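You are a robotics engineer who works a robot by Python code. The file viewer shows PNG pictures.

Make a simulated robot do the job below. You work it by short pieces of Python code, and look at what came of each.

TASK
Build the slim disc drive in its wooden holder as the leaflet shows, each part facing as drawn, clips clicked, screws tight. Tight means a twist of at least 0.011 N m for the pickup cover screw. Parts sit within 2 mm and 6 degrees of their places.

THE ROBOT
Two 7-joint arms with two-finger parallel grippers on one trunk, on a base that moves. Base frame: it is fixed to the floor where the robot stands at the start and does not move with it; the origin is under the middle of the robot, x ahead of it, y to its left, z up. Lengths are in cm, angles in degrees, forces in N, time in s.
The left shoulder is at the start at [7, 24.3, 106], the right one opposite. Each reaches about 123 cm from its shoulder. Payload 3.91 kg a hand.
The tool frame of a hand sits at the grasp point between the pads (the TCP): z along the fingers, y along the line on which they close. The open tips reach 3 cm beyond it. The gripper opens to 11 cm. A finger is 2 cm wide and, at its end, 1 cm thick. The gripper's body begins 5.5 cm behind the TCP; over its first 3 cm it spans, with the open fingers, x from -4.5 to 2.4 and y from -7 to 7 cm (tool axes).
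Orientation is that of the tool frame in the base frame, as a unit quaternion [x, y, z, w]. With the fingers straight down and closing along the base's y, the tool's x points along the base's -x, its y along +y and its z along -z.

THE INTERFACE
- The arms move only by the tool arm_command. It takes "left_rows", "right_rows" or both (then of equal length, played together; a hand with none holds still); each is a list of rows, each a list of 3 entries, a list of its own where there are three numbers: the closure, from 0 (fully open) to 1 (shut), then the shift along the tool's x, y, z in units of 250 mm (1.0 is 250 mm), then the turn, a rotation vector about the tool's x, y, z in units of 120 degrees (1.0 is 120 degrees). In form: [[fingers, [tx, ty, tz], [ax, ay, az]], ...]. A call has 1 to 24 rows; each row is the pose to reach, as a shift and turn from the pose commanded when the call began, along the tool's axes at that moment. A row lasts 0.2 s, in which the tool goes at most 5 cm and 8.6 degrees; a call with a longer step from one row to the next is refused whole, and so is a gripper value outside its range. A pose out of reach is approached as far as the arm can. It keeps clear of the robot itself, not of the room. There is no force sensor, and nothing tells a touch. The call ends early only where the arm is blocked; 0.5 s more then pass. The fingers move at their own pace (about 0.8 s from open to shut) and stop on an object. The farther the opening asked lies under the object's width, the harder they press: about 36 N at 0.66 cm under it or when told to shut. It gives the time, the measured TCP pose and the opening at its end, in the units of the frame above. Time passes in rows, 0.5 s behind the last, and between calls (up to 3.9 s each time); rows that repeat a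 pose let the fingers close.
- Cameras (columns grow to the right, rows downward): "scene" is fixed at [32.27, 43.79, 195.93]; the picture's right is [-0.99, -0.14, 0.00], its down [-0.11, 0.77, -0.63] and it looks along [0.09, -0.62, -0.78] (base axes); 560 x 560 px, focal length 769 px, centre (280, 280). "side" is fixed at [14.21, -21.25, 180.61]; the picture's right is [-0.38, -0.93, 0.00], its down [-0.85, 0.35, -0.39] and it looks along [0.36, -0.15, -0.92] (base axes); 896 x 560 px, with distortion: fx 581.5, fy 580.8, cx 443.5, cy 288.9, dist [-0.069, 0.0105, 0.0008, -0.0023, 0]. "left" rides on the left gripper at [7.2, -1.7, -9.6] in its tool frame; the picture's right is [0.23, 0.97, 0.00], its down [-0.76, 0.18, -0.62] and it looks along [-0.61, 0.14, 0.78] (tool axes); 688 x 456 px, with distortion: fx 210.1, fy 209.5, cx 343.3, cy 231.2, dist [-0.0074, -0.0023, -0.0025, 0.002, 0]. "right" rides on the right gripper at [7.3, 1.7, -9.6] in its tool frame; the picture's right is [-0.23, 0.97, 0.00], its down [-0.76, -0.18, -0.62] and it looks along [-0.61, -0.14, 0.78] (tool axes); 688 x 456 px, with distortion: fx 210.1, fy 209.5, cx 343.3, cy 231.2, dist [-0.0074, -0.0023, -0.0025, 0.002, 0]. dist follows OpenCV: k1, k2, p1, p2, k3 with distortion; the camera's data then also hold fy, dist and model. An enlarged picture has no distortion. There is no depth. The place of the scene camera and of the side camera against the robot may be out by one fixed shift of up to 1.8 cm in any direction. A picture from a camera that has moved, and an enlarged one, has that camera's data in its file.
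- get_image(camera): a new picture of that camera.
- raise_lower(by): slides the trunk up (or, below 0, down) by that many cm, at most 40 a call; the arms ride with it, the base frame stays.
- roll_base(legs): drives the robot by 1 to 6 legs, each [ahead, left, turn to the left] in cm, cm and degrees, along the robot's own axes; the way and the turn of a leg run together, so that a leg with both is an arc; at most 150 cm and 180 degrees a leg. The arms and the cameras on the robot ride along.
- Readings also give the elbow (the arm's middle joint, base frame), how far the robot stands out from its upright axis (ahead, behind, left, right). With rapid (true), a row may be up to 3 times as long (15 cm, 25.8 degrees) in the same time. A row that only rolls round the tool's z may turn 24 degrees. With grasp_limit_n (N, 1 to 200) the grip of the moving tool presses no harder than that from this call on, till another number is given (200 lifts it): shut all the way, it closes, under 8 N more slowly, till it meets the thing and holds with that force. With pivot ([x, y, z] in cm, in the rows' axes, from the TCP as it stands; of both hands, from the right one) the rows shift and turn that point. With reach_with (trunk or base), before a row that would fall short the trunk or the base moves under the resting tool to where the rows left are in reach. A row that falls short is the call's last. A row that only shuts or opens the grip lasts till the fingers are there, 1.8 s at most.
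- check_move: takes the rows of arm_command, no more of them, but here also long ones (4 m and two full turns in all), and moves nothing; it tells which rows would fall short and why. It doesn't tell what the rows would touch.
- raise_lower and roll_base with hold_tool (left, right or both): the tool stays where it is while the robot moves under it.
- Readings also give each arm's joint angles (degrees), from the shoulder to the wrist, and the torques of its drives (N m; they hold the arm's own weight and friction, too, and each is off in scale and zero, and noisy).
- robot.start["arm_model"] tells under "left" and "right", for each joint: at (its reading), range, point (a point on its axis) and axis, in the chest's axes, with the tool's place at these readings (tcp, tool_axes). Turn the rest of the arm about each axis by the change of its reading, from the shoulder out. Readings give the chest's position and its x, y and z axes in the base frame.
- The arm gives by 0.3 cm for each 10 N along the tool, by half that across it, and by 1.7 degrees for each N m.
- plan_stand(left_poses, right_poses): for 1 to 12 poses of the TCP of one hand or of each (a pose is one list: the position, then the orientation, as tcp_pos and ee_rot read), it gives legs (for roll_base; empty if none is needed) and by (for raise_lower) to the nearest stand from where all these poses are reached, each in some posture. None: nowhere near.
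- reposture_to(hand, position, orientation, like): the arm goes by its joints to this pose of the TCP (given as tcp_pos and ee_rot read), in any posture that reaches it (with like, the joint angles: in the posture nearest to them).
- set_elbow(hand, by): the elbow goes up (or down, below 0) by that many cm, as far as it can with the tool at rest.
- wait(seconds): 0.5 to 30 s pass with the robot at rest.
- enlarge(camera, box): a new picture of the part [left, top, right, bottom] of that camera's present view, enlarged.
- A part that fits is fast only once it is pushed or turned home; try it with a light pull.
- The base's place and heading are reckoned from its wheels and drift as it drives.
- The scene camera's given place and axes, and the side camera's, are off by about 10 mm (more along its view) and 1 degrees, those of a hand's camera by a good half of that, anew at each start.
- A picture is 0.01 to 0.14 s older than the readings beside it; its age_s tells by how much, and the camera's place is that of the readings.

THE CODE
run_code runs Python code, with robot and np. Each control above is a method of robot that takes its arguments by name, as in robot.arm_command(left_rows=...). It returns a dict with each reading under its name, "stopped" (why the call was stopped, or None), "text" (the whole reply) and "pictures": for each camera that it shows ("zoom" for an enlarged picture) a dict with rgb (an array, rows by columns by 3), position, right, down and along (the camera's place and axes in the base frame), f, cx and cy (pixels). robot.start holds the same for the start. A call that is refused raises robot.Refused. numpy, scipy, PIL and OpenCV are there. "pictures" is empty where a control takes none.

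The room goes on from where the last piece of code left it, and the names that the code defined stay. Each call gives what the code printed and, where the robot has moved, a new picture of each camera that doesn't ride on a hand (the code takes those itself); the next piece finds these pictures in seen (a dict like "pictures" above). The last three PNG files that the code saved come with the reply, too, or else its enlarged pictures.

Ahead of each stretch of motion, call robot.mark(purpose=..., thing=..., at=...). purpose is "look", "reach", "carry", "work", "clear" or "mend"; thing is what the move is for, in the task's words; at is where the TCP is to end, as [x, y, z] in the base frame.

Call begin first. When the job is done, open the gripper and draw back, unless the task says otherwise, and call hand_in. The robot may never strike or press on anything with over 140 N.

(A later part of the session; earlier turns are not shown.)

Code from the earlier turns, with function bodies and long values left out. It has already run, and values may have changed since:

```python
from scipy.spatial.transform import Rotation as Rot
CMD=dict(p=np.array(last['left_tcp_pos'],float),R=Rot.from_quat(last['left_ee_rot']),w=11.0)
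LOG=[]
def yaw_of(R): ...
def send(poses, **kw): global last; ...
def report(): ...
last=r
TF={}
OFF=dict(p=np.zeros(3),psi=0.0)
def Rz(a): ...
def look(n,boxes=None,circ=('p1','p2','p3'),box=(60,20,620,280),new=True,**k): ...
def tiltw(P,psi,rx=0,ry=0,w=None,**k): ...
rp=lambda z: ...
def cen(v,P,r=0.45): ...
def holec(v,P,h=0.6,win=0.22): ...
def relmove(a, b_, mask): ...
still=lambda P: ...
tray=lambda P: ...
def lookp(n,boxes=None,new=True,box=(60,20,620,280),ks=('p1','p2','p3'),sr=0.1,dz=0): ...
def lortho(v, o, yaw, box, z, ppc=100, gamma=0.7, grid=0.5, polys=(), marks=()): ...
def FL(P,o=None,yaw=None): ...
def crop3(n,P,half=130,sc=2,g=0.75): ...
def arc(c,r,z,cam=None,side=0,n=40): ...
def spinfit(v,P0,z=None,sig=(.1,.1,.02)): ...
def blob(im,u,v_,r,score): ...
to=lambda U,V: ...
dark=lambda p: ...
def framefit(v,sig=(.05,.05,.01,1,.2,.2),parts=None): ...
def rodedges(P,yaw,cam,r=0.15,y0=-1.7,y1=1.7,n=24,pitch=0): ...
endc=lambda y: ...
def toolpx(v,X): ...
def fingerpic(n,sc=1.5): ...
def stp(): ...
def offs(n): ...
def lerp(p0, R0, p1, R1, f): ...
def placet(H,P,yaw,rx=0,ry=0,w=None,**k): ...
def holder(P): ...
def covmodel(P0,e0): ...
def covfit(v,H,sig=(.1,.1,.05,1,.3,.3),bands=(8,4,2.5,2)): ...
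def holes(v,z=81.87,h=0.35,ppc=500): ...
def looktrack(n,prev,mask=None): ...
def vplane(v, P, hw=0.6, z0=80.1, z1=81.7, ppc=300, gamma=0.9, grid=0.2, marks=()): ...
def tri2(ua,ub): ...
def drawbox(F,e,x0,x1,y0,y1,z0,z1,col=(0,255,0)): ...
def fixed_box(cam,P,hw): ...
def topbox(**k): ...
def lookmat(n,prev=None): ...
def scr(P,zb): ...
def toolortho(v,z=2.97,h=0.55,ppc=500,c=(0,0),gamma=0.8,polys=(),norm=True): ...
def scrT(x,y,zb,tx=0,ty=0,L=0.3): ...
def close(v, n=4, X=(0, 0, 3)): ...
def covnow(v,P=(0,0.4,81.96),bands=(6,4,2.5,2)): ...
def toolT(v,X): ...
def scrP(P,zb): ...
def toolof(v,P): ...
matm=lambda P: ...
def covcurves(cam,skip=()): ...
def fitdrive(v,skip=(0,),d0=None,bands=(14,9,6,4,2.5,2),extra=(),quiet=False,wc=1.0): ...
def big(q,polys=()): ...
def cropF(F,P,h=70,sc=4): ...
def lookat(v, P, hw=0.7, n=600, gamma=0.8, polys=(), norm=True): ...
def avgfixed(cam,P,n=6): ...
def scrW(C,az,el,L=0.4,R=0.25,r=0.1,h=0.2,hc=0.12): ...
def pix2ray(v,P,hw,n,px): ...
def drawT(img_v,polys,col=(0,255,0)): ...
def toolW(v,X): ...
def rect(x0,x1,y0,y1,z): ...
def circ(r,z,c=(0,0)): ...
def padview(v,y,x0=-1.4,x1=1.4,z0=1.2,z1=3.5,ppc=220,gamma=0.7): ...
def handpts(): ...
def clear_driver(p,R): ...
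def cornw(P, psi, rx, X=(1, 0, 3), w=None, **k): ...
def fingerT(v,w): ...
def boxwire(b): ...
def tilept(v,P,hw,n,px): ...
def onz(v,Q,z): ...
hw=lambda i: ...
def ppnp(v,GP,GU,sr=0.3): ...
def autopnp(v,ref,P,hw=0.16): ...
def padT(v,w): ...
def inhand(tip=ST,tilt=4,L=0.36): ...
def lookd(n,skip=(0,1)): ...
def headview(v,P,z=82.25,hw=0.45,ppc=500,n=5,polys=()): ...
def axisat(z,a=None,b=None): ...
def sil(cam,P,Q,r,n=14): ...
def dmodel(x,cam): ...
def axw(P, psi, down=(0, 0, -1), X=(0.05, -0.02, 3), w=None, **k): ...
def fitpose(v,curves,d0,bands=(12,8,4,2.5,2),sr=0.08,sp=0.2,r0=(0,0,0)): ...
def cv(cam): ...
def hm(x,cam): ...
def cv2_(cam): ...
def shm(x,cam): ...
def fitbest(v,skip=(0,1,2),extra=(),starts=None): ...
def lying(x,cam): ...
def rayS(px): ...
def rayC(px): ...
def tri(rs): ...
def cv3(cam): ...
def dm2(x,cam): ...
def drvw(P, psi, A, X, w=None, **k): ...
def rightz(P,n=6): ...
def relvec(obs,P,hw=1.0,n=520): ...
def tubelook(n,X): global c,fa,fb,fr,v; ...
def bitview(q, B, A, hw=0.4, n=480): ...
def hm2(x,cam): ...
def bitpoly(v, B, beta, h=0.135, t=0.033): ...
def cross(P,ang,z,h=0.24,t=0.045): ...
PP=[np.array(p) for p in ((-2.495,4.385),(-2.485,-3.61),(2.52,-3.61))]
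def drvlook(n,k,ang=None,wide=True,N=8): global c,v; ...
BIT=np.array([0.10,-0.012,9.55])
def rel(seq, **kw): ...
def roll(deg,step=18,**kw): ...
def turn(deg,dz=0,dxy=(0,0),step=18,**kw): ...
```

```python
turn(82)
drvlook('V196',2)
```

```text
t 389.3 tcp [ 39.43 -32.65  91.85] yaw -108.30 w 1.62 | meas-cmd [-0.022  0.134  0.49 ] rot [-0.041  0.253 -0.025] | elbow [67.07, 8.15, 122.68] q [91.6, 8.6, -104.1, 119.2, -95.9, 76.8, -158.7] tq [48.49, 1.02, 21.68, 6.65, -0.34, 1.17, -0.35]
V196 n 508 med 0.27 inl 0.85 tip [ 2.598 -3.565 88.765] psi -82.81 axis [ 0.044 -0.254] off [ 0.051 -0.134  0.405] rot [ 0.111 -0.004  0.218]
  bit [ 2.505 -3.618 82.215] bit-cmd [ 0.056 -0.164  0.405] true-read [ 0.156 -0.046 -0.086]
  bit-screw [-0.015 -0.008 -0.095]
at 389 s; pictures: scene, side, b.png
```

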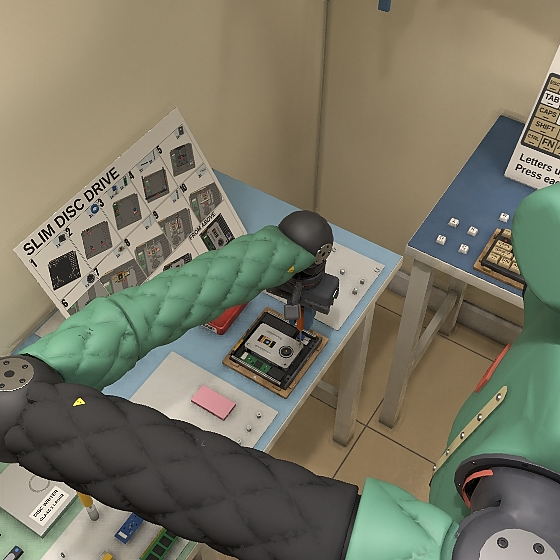

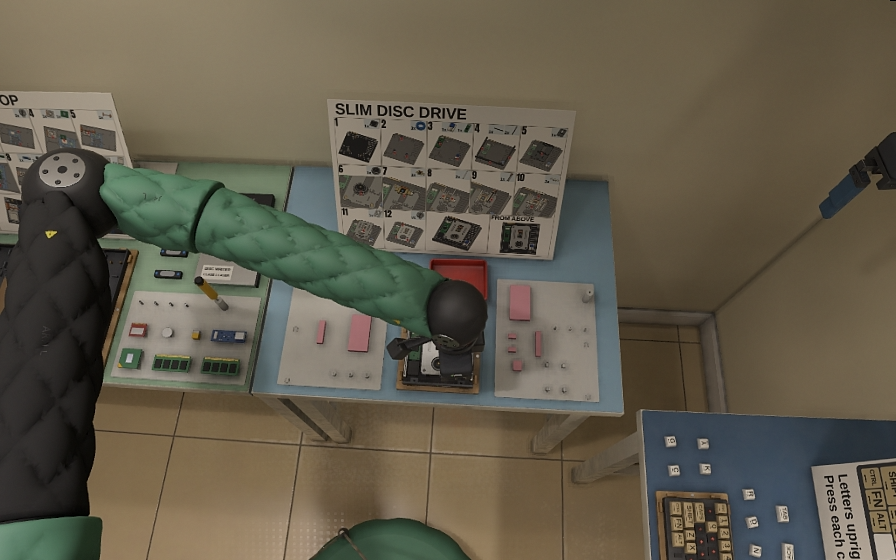

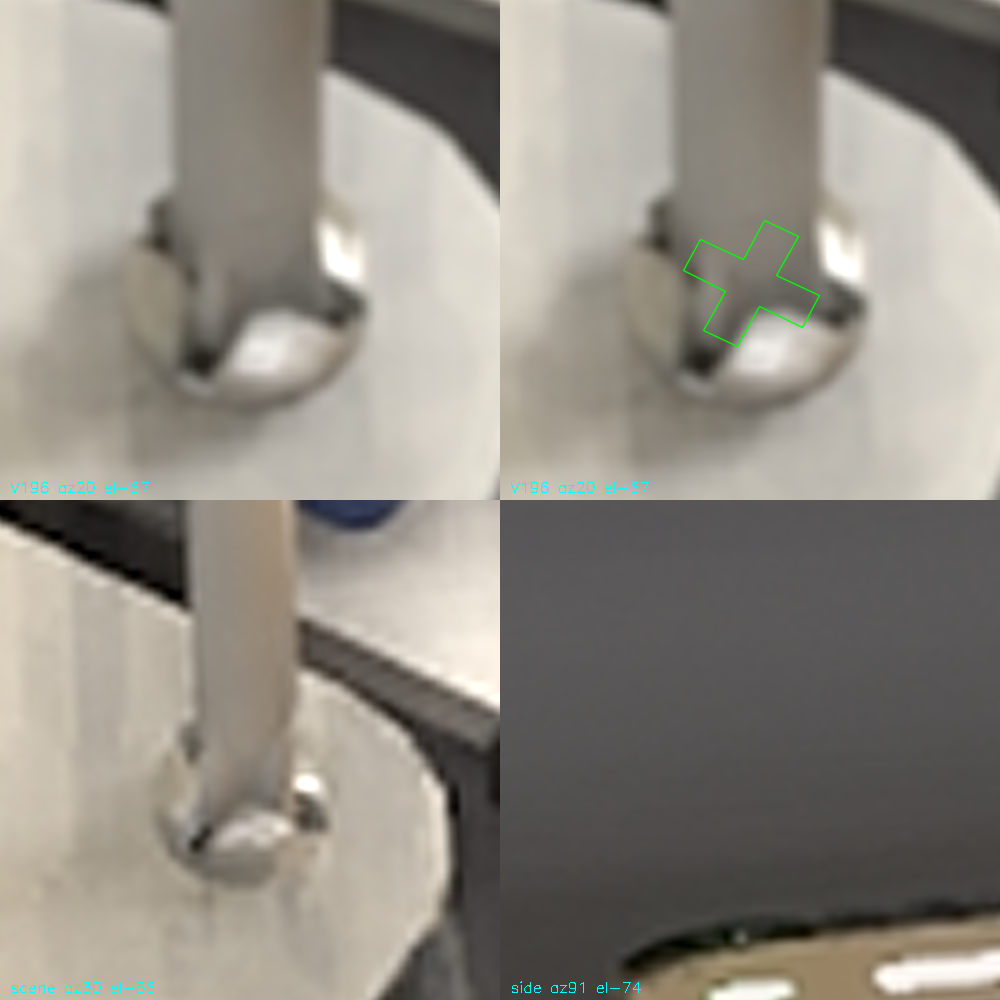

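```python
def psicmd(): 
    return (yaw_of(CMD['R'])-TF['yaw']+100)%360-100
def back(deg,up=0.45,step=23.5,dxy=(0,0)):
    R0=CMD['R']; p0=CMD['p']+TF['R'].apply([dxy[0],dxy[1],up]); n=int(np.ceil(abs(deg)/step))
    rows=[(CMD['p']+[0,0,up],R0,CMD['w'])]+([(p0,R0*Rot.from_euler('z',-5,degrees=True),CMD['w'])] if any(dxy) else [])
    rows+=[(p0,R0*Rot.from_euler('z',-deg*(i+1)/n,degrees=True),CMD['w']) for i in range(n)]
    return rows
print(psicmd())
```

```text
-83.0
at 389 s; pictures: none, as the robot has not moved
```

```python
def rollrows(seq,**kw):
    # seq: (dX,dY,dz,clockwise degrees) from the commanded pose
    global last
    p0,R0=CMD['p'].copy(),CMD['R']; cl=float(np.clip(1-CMD['w']/11.0,0,1))
    rows=[[cl,[float(t) for t in R0.inv().apply(TF['R'].apply(np.array(s[:3],float)))/25],[0.0,0.0,float(s[3])/120]] for s in seq]
    last=robot.arm_command(left_rows=rows,**kw); s=seq[-1]
    CMD.update(p=p0+TF['R'].apply(np.array(s[:3],float)),R=R0*Rot.from_euler('z',s[3],degrees=True))
    LOG.append((CMD['p'].copy(),CMD['R'],CMD['w'],{k:v_ for k,v_ in last.items() if k!='pictures'}))
    if last['stopped']: print('STOPPED',last['stopped'],last['text'])
    report()
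def rewind(deg,up=0.5,dxy=(0,0),step=23.5):
    n=int(np.ceil((deg-6)/step))
    rollrows([(0,0,up,0),(dxy[0],dxy[1],up,-6)]+[(dxy[0],dxy[1],up,-(6+(deg-6)*(i+1)/n)) for i in range(n)])
robot.mark(purpose='work',thing='front right cover screw',at=list(map(float,CMD['p']+[0,0,0.5])))
rewind(328)
OFF.update(p=np.array([-0.05,-0.12,0.22]))
drvlook('V197',2,-5)
```

```text
t 393.0 tcp [ 39.51 -32.65  92.23] yaw -140.23 w 1.62 | meas-cmd [0.058 0.134 0.37 ] rot [0.138 0.294 0.044] | elbow [65.58, 10.09, 108.39] q [75.7, 10.6, -90.0, 119.3, -103.9, 94.4, 166.4] tq [51.47, -1.96, 28.52, 10.25, -0.2, 0.32, -0.43]
V197 n 510 med 0.25 inl 0.89 tip [ 2.553 -3.586 89.114] psi -114.93 axis [-0.113 -0.22 ] off [ 0.006 -0.155  0.254] rot [ 0.059 -0.143  0.022]
  bit [ 2.444 -3.58  82.564] bit-cmd [-0.007 -0.181  0.254] true-read [ 0.152 -0.133 -0.116]
  bit-screw [-0.076  0.03   0.254]
at 393 s; pictures: scene, side, b.png
```

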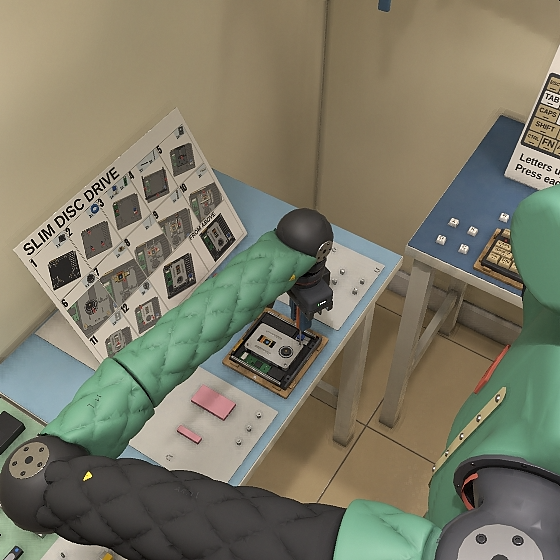

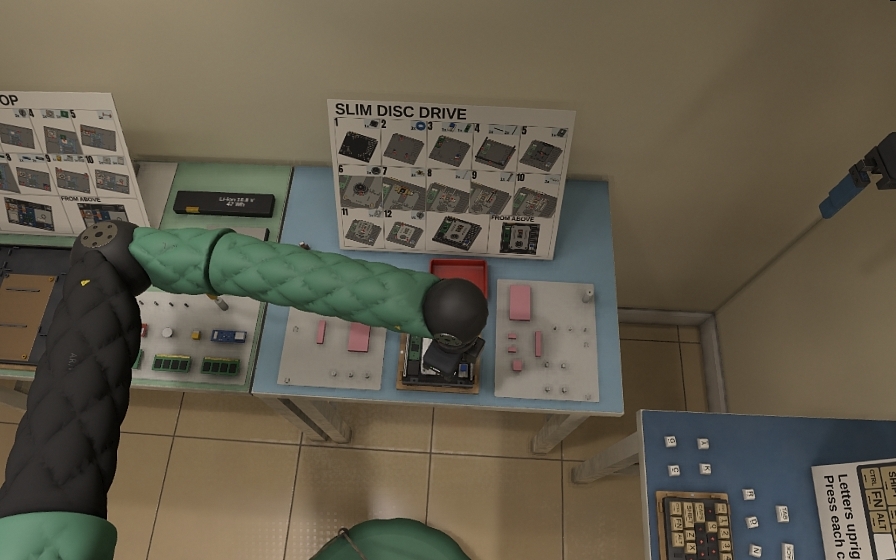

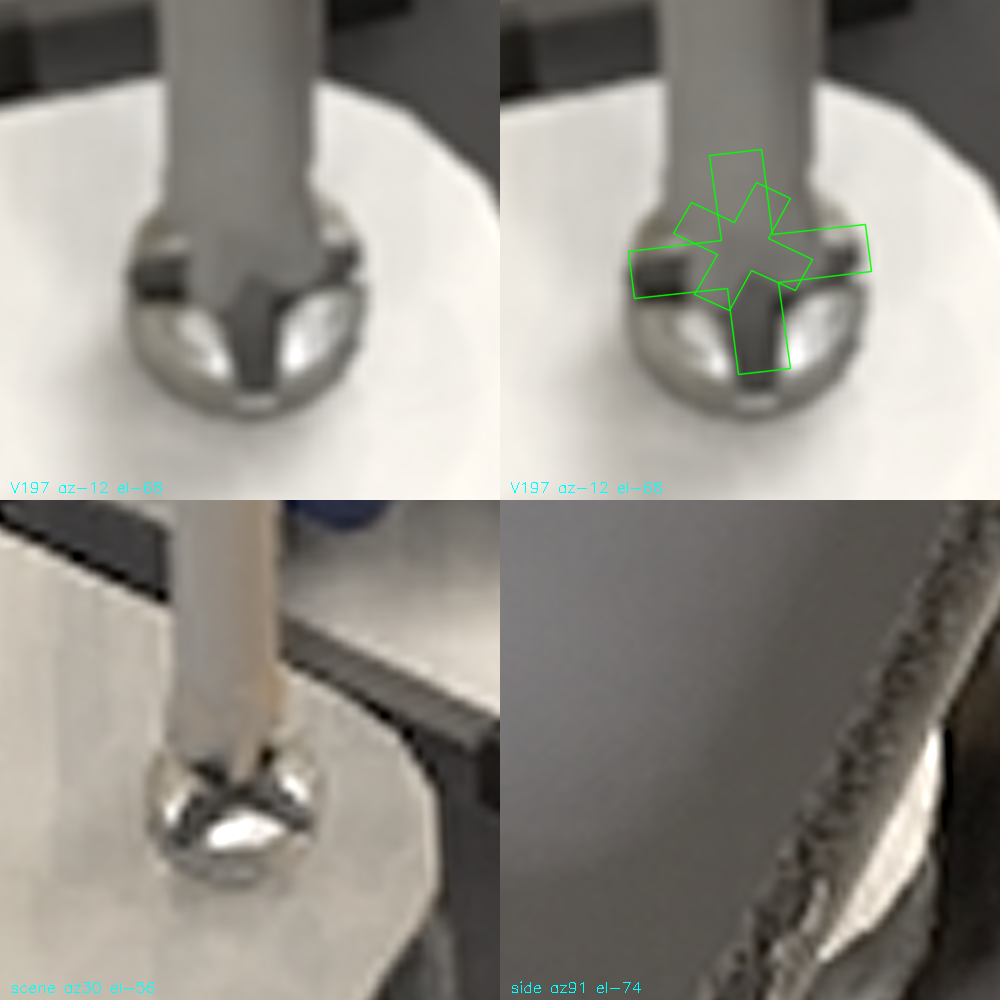

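```python
def stroke(deg,down=0.5,dxy=(0,0),slow=90,step=22):
    a=[6.0]
    while a[-1]<deg-1e-6: a.append(min(deg,a[-1]+(14 if a[-1]<slow else step)))
    rollrows([(dxy[0],dxy[1],-down*0.55,0)]*(down>0.2)+[(dxy[0],dxy[1],-down,x) for x in a])
stroke(328,0.5,(0.04,-0.015))
OFF.update(p=np.array([0.03,-0.13,0.35]))
drvlook('V198',2)
```

```text
t 397.1 tcp [ 39.39 -32.71  91.89] yaw -108.23 w 1.62 | meas-cmd [-0.032  0.104  0.53 ] rot [0.186 0.134 0.042] | elbow [66.85, 7.79, 123.75] q [92.2, 8.2, -104.6, 119.0, -95.5, 76.4, -158.5] tq [49.54, -1.09, 20.85, 4.16, -0.65, 0.06, -0.29]
V198 n 508 med 0.29 inl 0.83 tip [ 2.619 -3.56  88.87 ] psi -82.86 axis [-0.238 -0.208] off [ 0.032 -0.115  0.51 ] rot [ 0.119 -0.048  0.097]
  bit [ 2.494 -3.609 82.321] bit-cmd [ 0.005 -0.139  0.511] true-read [ 0.119 -0.032 -0.02 ]
  bit-screw [-0.026  0.001  0.011]
at 397 s; pictures: scene, side, b.png
```

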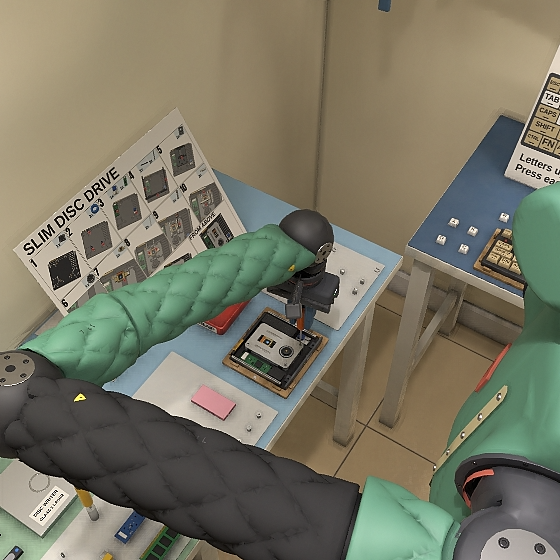

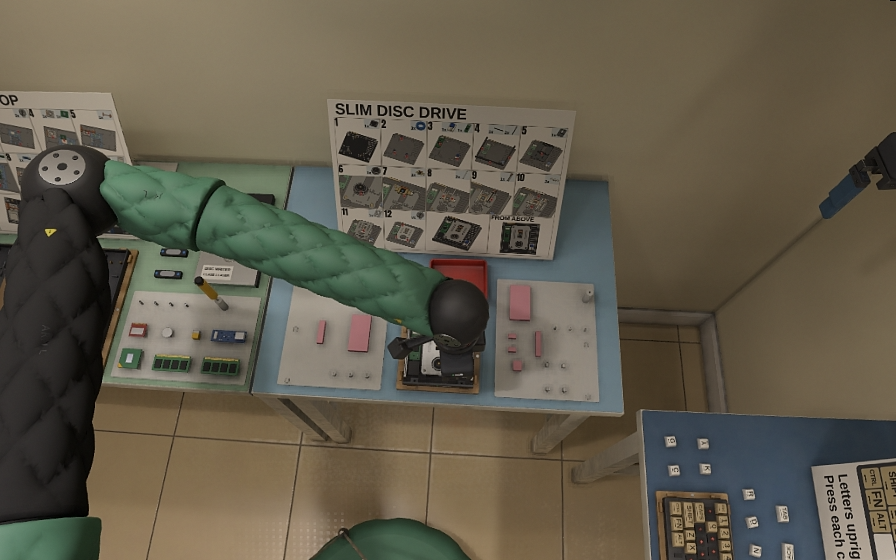

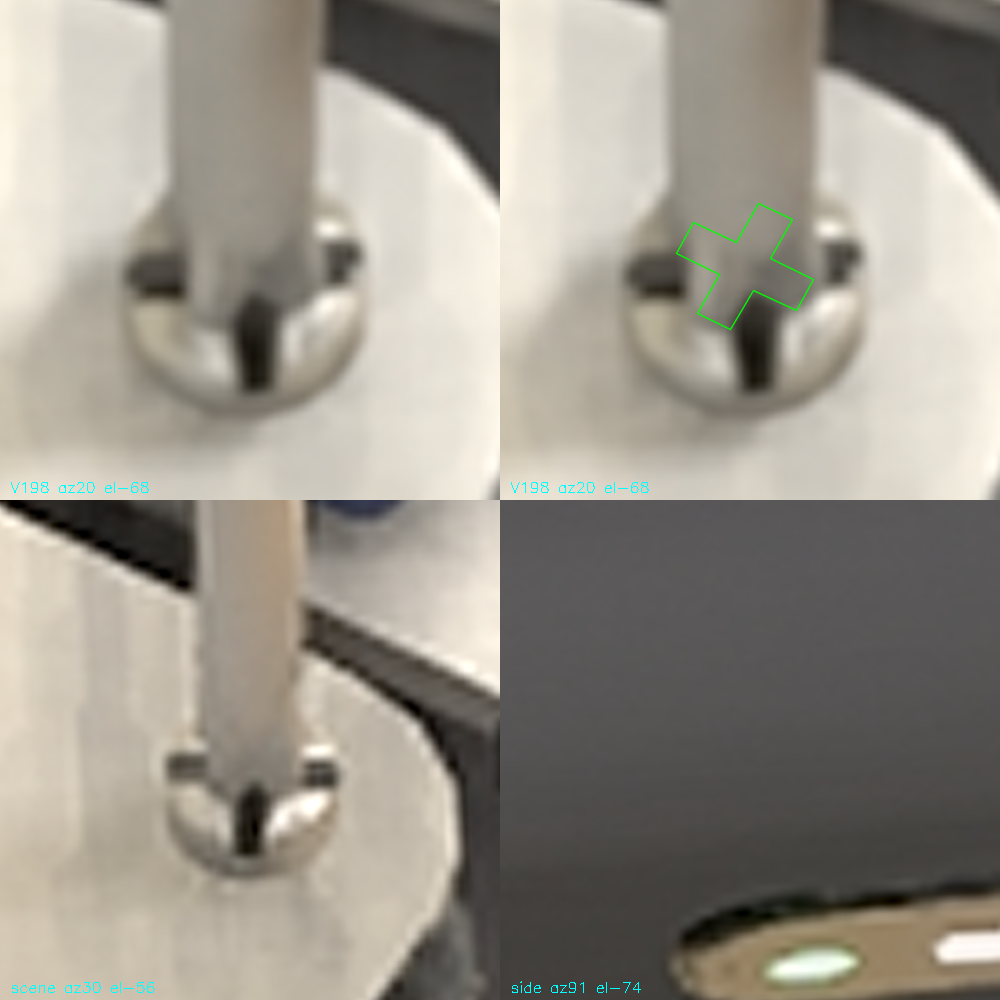

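```python
print(psicmd())
rewind(304,up=0.42)
OFF.update(p=np.array([-0.03,-0.15,0.24]))
drvlook('V199',2,27)
```

```text
-83.0
t 400.6 tcp [ 39.3  -32.79  91.89] yaw -164.13 w 1.62 | meas-cmd [-0.122  0.024  0.11 ] rot [-0.    -0.     0.145] | elbow [66.22, 9.81, 111.23] q [78.7, 10.4, -93.0, 119.4, -102.7, 90.9, 143.4] tq [51.96, -2.53, 28.08, 9.58, -0.13, 0.48, -0.42]
V199 n 481 med 0.25 inl 0.90 tip [ 2.533 -3.722 88.839] psi -139.02 axis [0.046 0.14 ] off [-0.053 -0.277  0.059] rot [-0.101 -0.107 -0.161]
  bit [ 2.464 -3.638 82.289] bit-cmd [-0.048 -0.261  0.059] true-read [-0.084 -0.156 -0.051]
  bit-screw [-0.056 -0.028 -0.021]
at 401 s; pictures: scene, side, b.png
```

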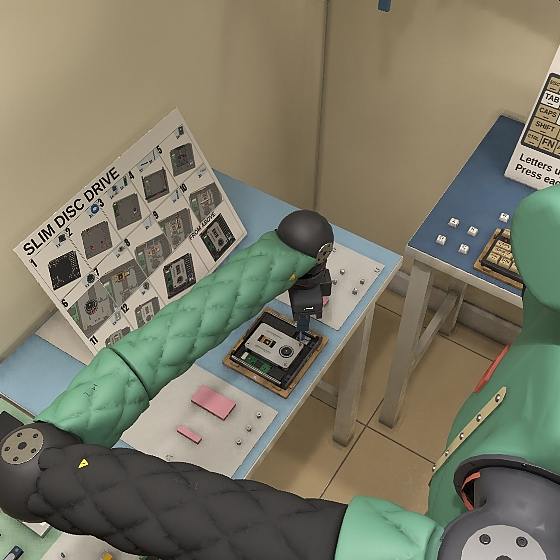

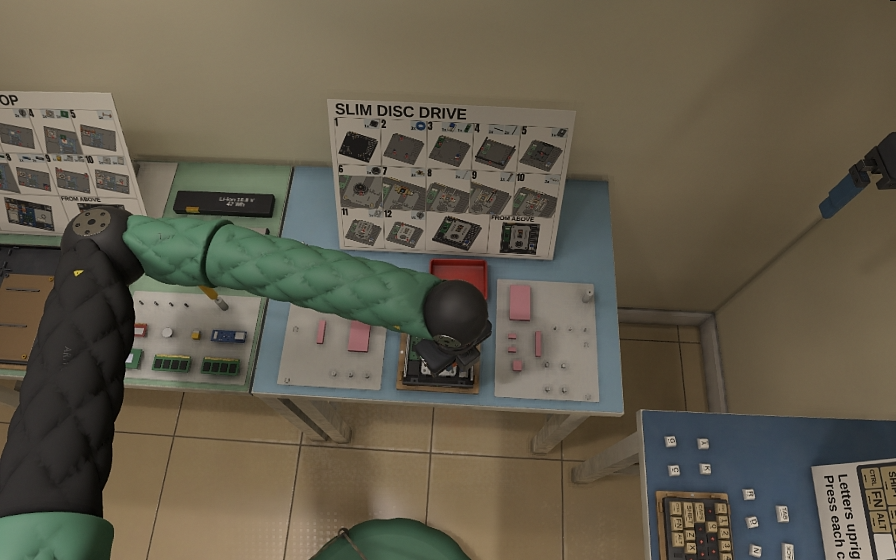

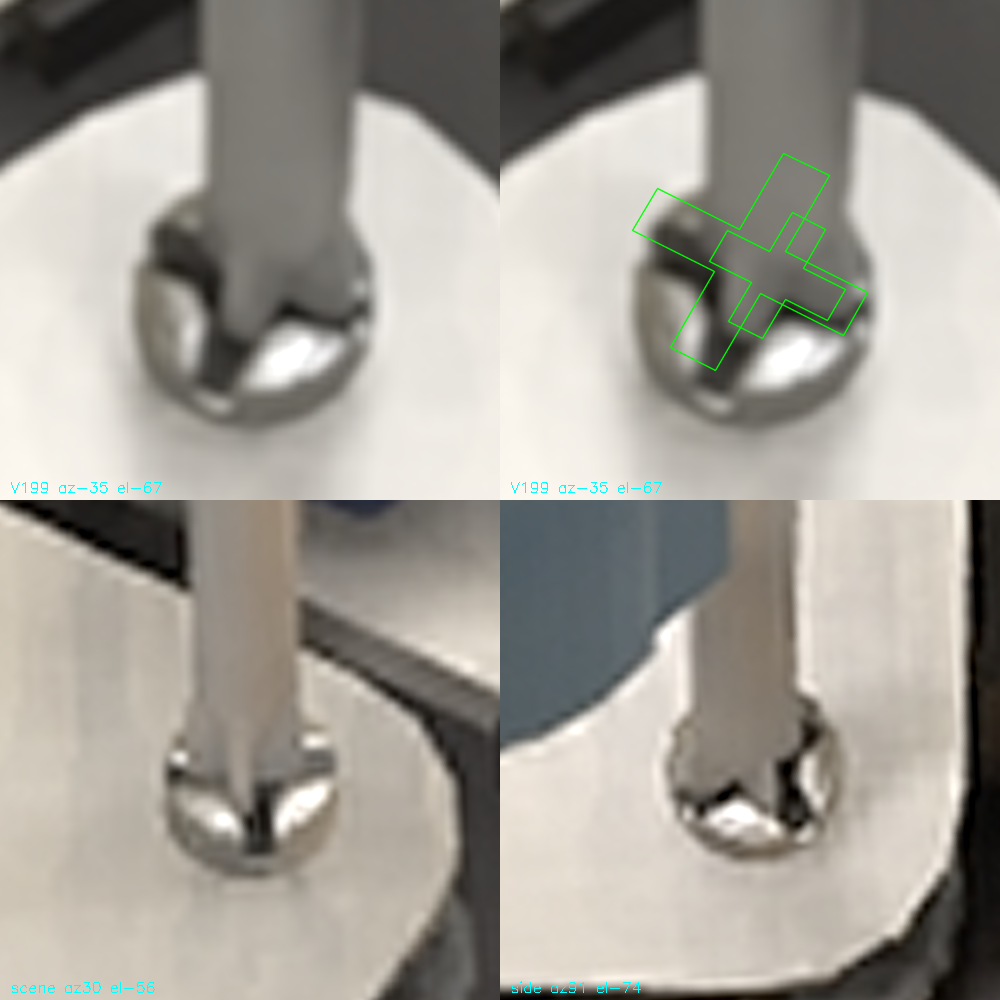

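```python
stroke(110,0.46,(0.025,0.0))
OFF.update(p=np.array([-0.1,-0.2,0.35]))
drvlook('V200',2)
```

```text
t 402.7 tcp [ 39.45 -32.76  91.87] yaw 86.03 w 1.62 | meas-cmd [0.039 0.077 0.55 ] rot [0.492 0.144 0.301] | elbow [67.09, 8.81, 117.43] q [85.9, 9.6, -98.8, 119.0, -98.3, 83.8, 34.6] tq [48.28, -2.61, 20.48, 7.51, -0.34, -0.12, -0.25]
V200 n 471 med 0.44 inl 0.91 tip [ 2.456 -3.615 88.842] psi 111.21 axis [-0.329 -0.159] off [-0.156 -0.17   0.522] rot [-0.126 -0.141 -0.094]
  bit [ 2.507 -3.586 82.292] bit-cmd [-0.194 -0.188  0.522] true-read [-0.05  -0.154 -0.028]
  bit-screw [-0.013  0.024 -0.018]
at 403 s; pictures: scene, side, b.png
```

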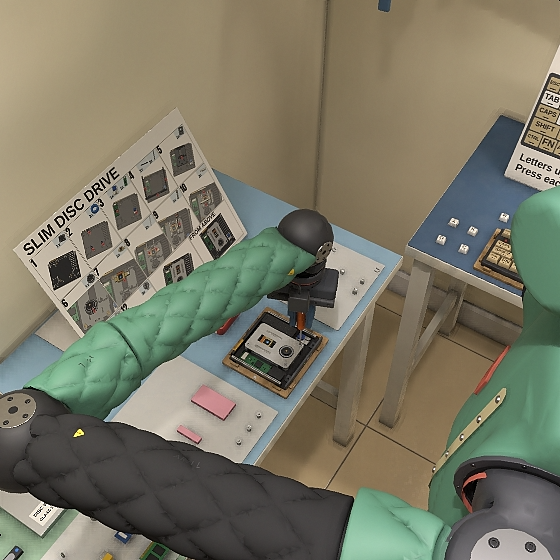

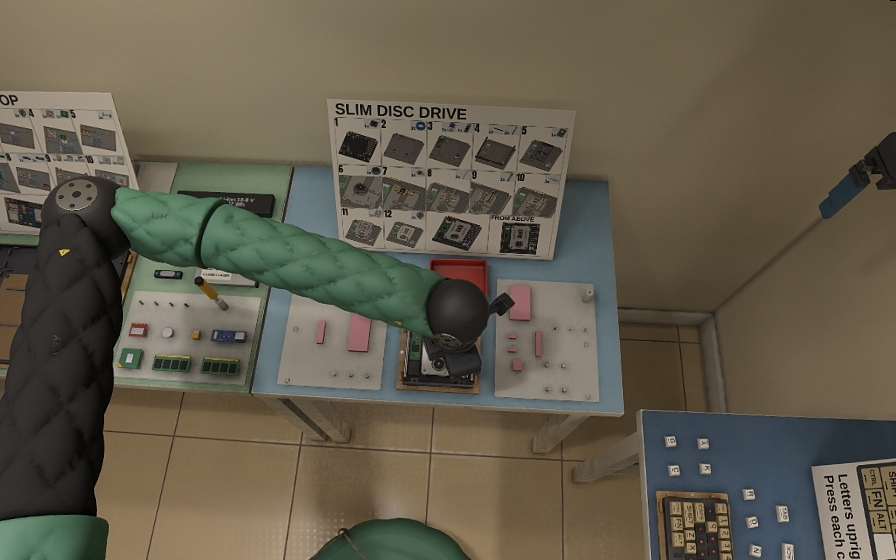

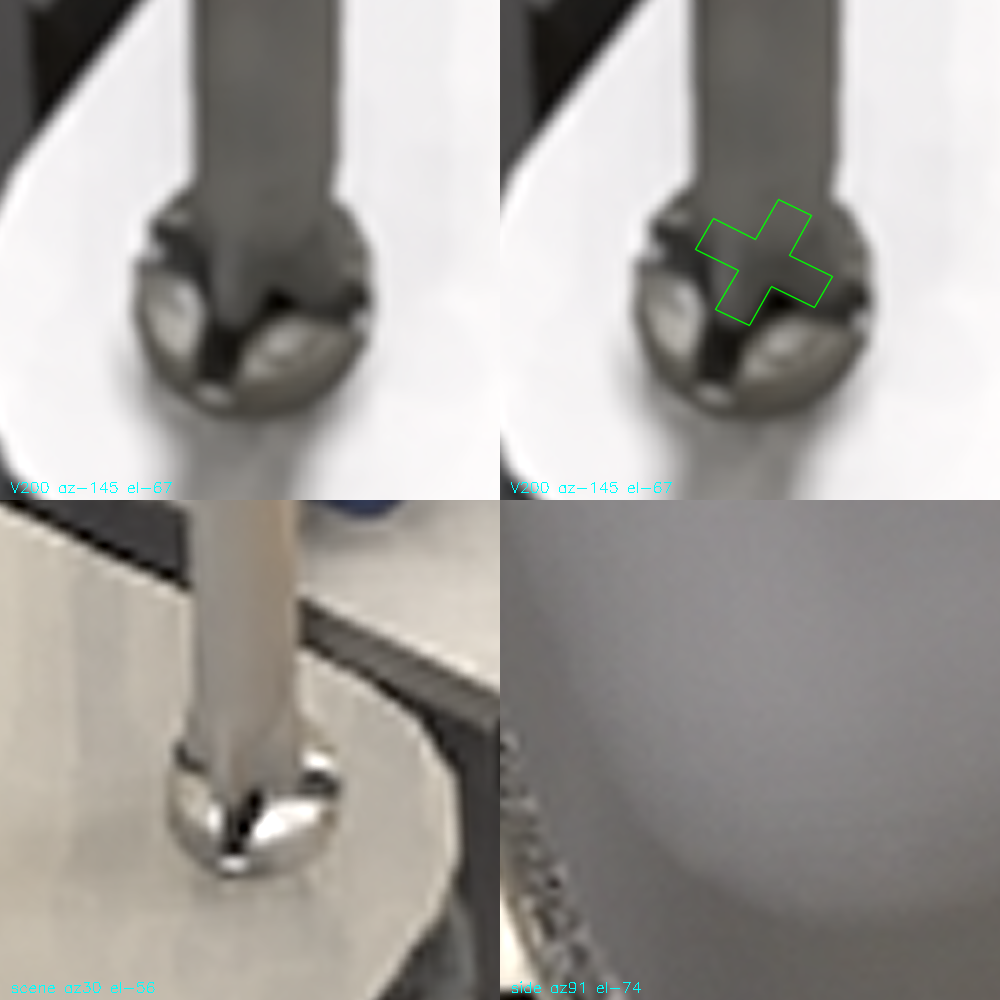

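```python
rollrows([(0,0,0,a) for a in np.linspace(0,200,10)[1:]])
OFF.update(p=np.array([0.03,-0.13,0.45]))
drvlook('V201',2)
```

```text
t 405.1 tcp [ 39.23 -32.8   91.8 ] yaw -114.34 w 1.62 | meas-cmd [-0.181  0.037  0.48 ] rot [ 0.481  0.311 -0.063] | elbow [66.76, 7.52, 123.89] q [92.7, 7.9, -105.5, 118.8, -95.0, 75.3, -164.7] tq [47.81, -0.89, 20.87, 3.83, -0.49, -0.08, -0.48]
V201 n 509 med 0.26 inl 0.78 tip [ 2.664 -3.611 88.83 ] psi -88.96 axis [-0.316 -0.516] off [ 0.053 -0.166  0.51 ] rot [0.025 0.02  0.106]
  bit [ 2.528 -3.684 82.281] bit-cmd [ 0.016 -0.225  0.511] true-read [0.024 0.039 0.03 ]
  bit-screw [ 0.008 -0.074 -0.029]
at 405 s; pictures: scene, side, b.png
```

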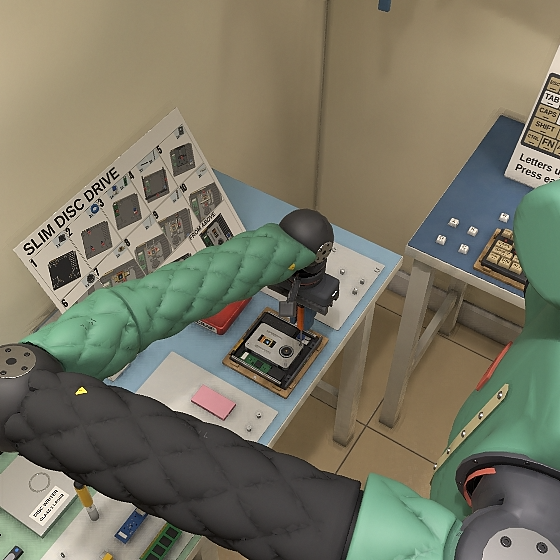

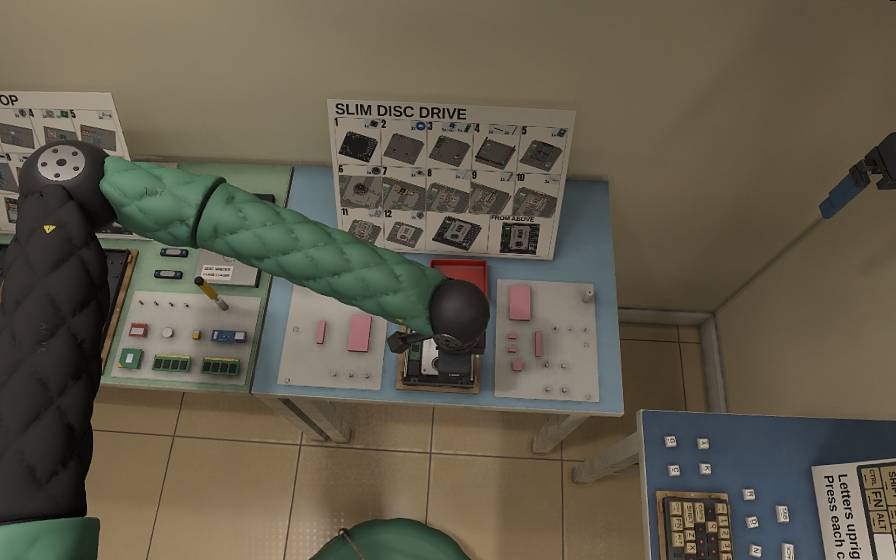

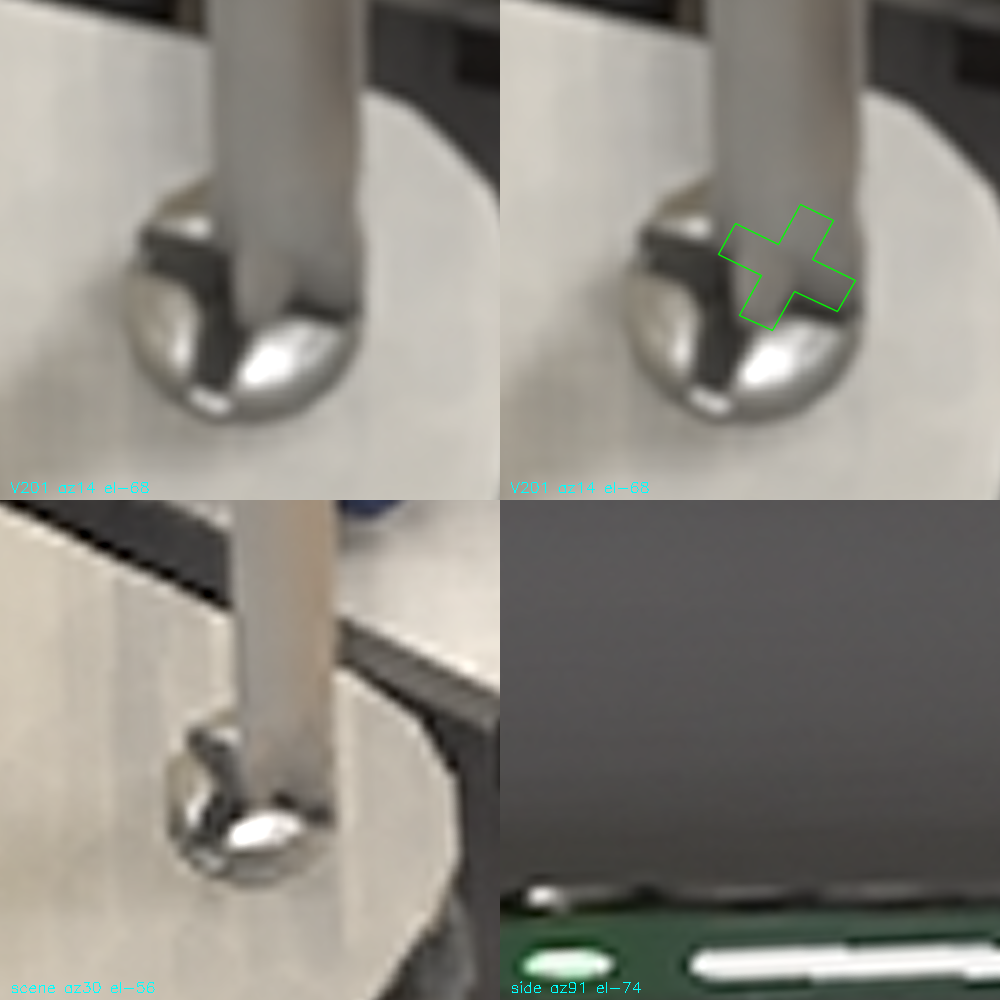

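```python
print(psicmd())
rewind(277,up=0.55)
OFF.update(p=np.array([-0.06,-0.22,0.2]))
drvlook('V202',2,-6)
```

```text
-88.99999999999996
t 409.1 tcp [ 39.32 -32.84  91.97] yaw -197.38 w 1.62 | meas-cmd [-0.091 -0.003  0.1  ] rot [ 0.34  -0.052 -0.105] | elbow [66.48, 10.04, 112.48] q [79.5, 10.3, -94.4, 118.9, -102.3, 89.6, 110.1] tq [52.71, -2.34, 27.4, 8.93, -0.46, 0.14, -0.31]
V202 n 483 med 0.25 inl 0.90 tip [ 2.536 -3.61  88.91 ] psi -172.15 axis [-0.235  0.055] off [-0.076 -0.165  0.04 ] rot [-0.151 -0.098 -0.04 ]
  bit [ 2.483 -3.506 82.36 ] bit-cmd [-0.103 -0.158  0.04 ] true-read [-0.101 -0.078 -0.06 ]
  bit-screw [-0.037  0.104  0.05 ]
at 409 s; pictures: scene, side, b.png
```

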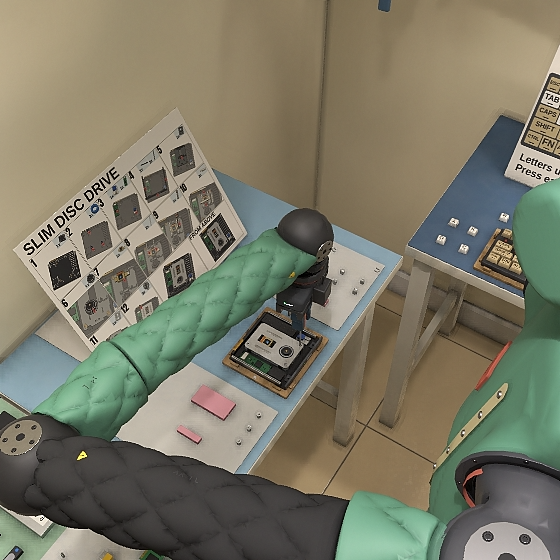

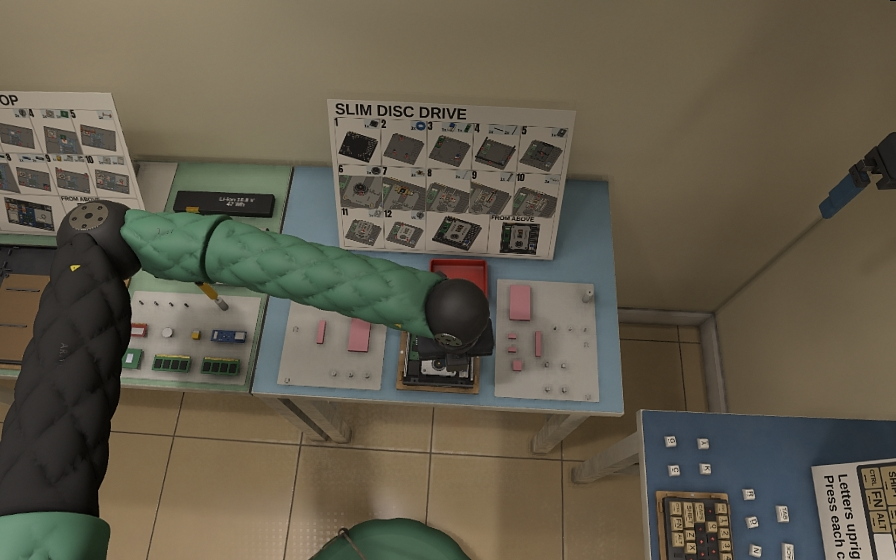

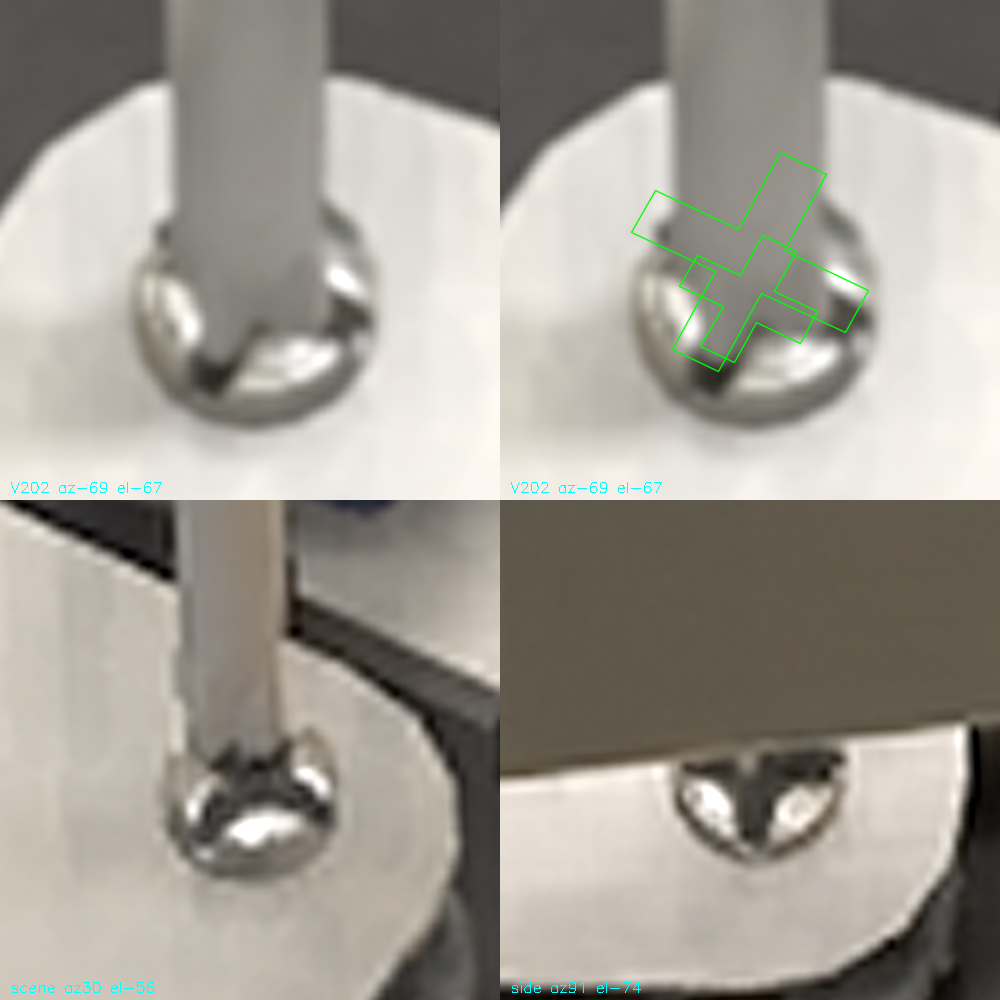

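```python
def seat(dxy,down,dpsi=0,r=0.04):
    seq=[(dxy[0],dxy[1],-down*0.3,-dpsi),(dxy[0],dxy[1],-down,-dpsi)]
    seq+=[(dxy[0]+r*np.cos(a),dxy[1]+r*np.sin(a),-down,-dpsi) for a in np.radians([0,90,180,270])]+[(dxy[0],dxy[1],-down,-dpsi)]
    rollrows(seq)
seat((0.02,-0.05),0.26,2.5)
drvlook('V203',2,-3)
```

```text
t 410.6 tcp [ 39.49 -32.74  91.97] yaw -194.93 w 1.62 | meas-cmd [0.133 0.093 0.36 ] rot [-0.227  0.029 -0.158] | elbow [66.3, 9.86, 112.13] q [79.2, 10.4, -94.3, 119.2, -103.0, 89.5, 112.9] tq [50.05, -2.64, 24.35, 8.1, -0.11, 0.3, -0.32]
V203 n 488 med 0.27 inl 0.89 tip [ 2.527 -3.675 88.811] psi -169.49 axis [0.163 0.279] off [-0.105 -0.18   0.201] rot [-0.039 -0.212  0.168]
  bit [ 2.515 -3.547 82.261] bit-cmd [-0.086 -0.148  0.201] true-read [ 0.025 -0.263 -0.159]
  bit-screw [-0.005  0.063 -0.049]
at 411 s; pictures: scene, side, b.png
```

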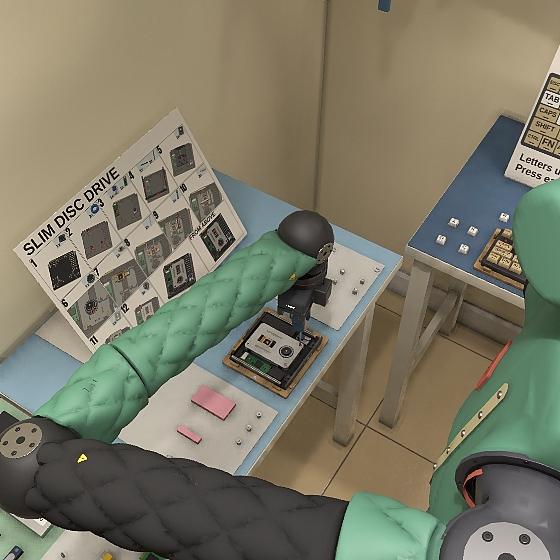

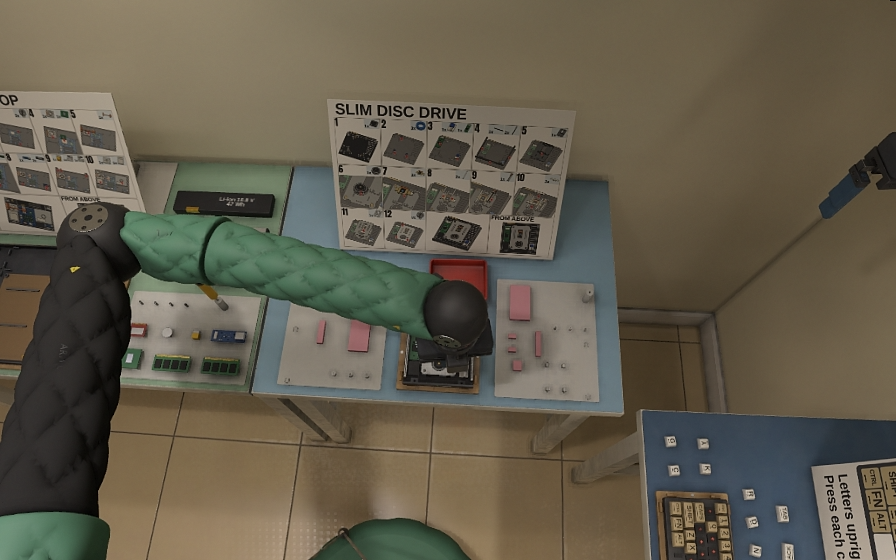

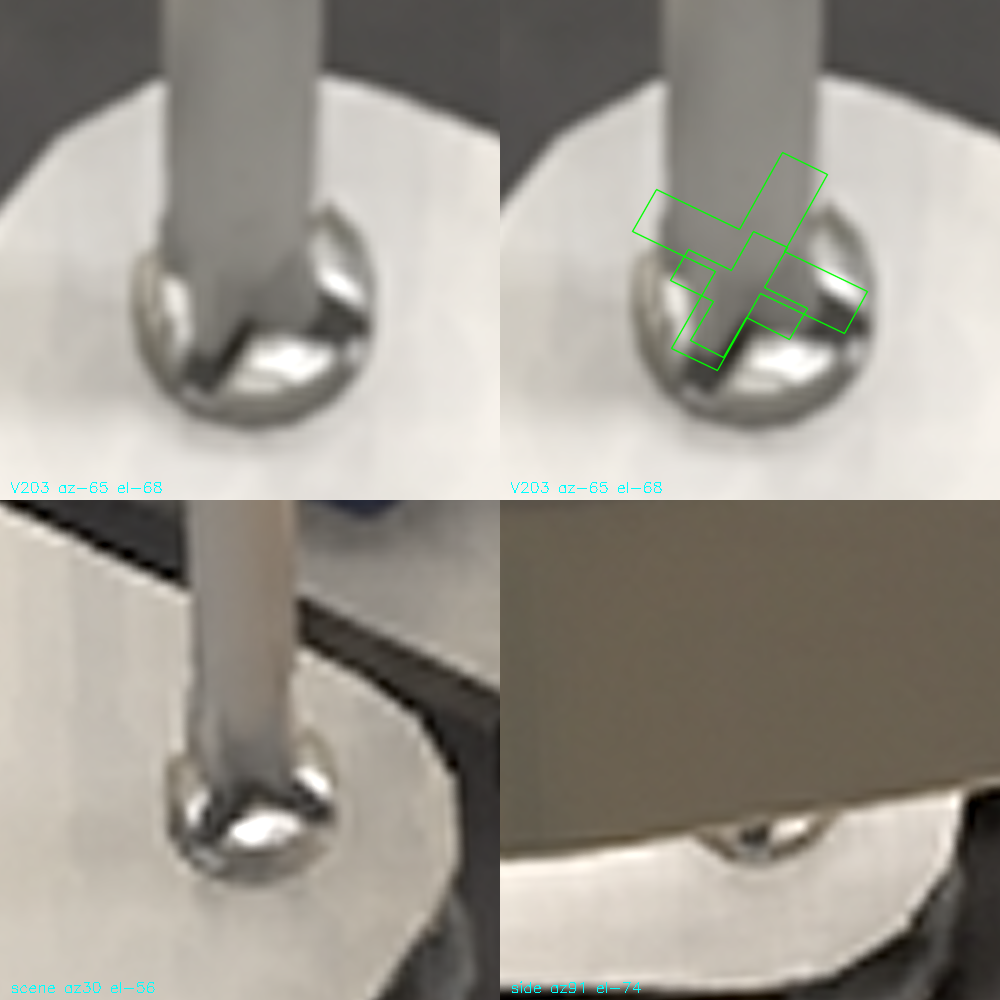

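```python
PP[2]=np.array([2.508,-3.605])
def peck(dxy,up=0.22,down=0.0,dpsi=0):
    rollrows([(dxy[0]*0.3,dxy[1]*0.3,up,0),(dxy[0],dxy[1],up,-dpsi),(dxy[0],dxy[1],-down,-dpsi)])
peck((-0.007,-0.058),0.22,0.05)
drvlook('V204',2,-3)
```

```text
t 411.4 tcp [ 39.47 -32.74  91.96] yaw -194.82 w 1.62 | meas-cmd [0.162 0.062 0.4  ] rot [-0.326  0.158 -0.045] | elbow [66.52, 10.26, 112.35] q [79.1, 10.5, -94.2, 119.2, -102.9, 89.4, 112.8] tq [48.63, -2.66, 23.8, 7.46, -0.22, 0.54, -0.55]
V204 n 464 med 0.21 inl 0.91 tip [ 2.526 -3.7   88.813] psi -169.47 axis [0.389 0.184] off [-0.099 -0.147  0.253] rot [-0.104 -0.158  0.077]
  bit [ 2.54  -3.583 82.264] bit-cmd [-0.054 -0.126  0.254] true-read [ 0.008 -0.266 -0.147]
  bit-screw [ 0.032  0.022 -0.046]
at 411 s; pictures: scene, side, b.png
```

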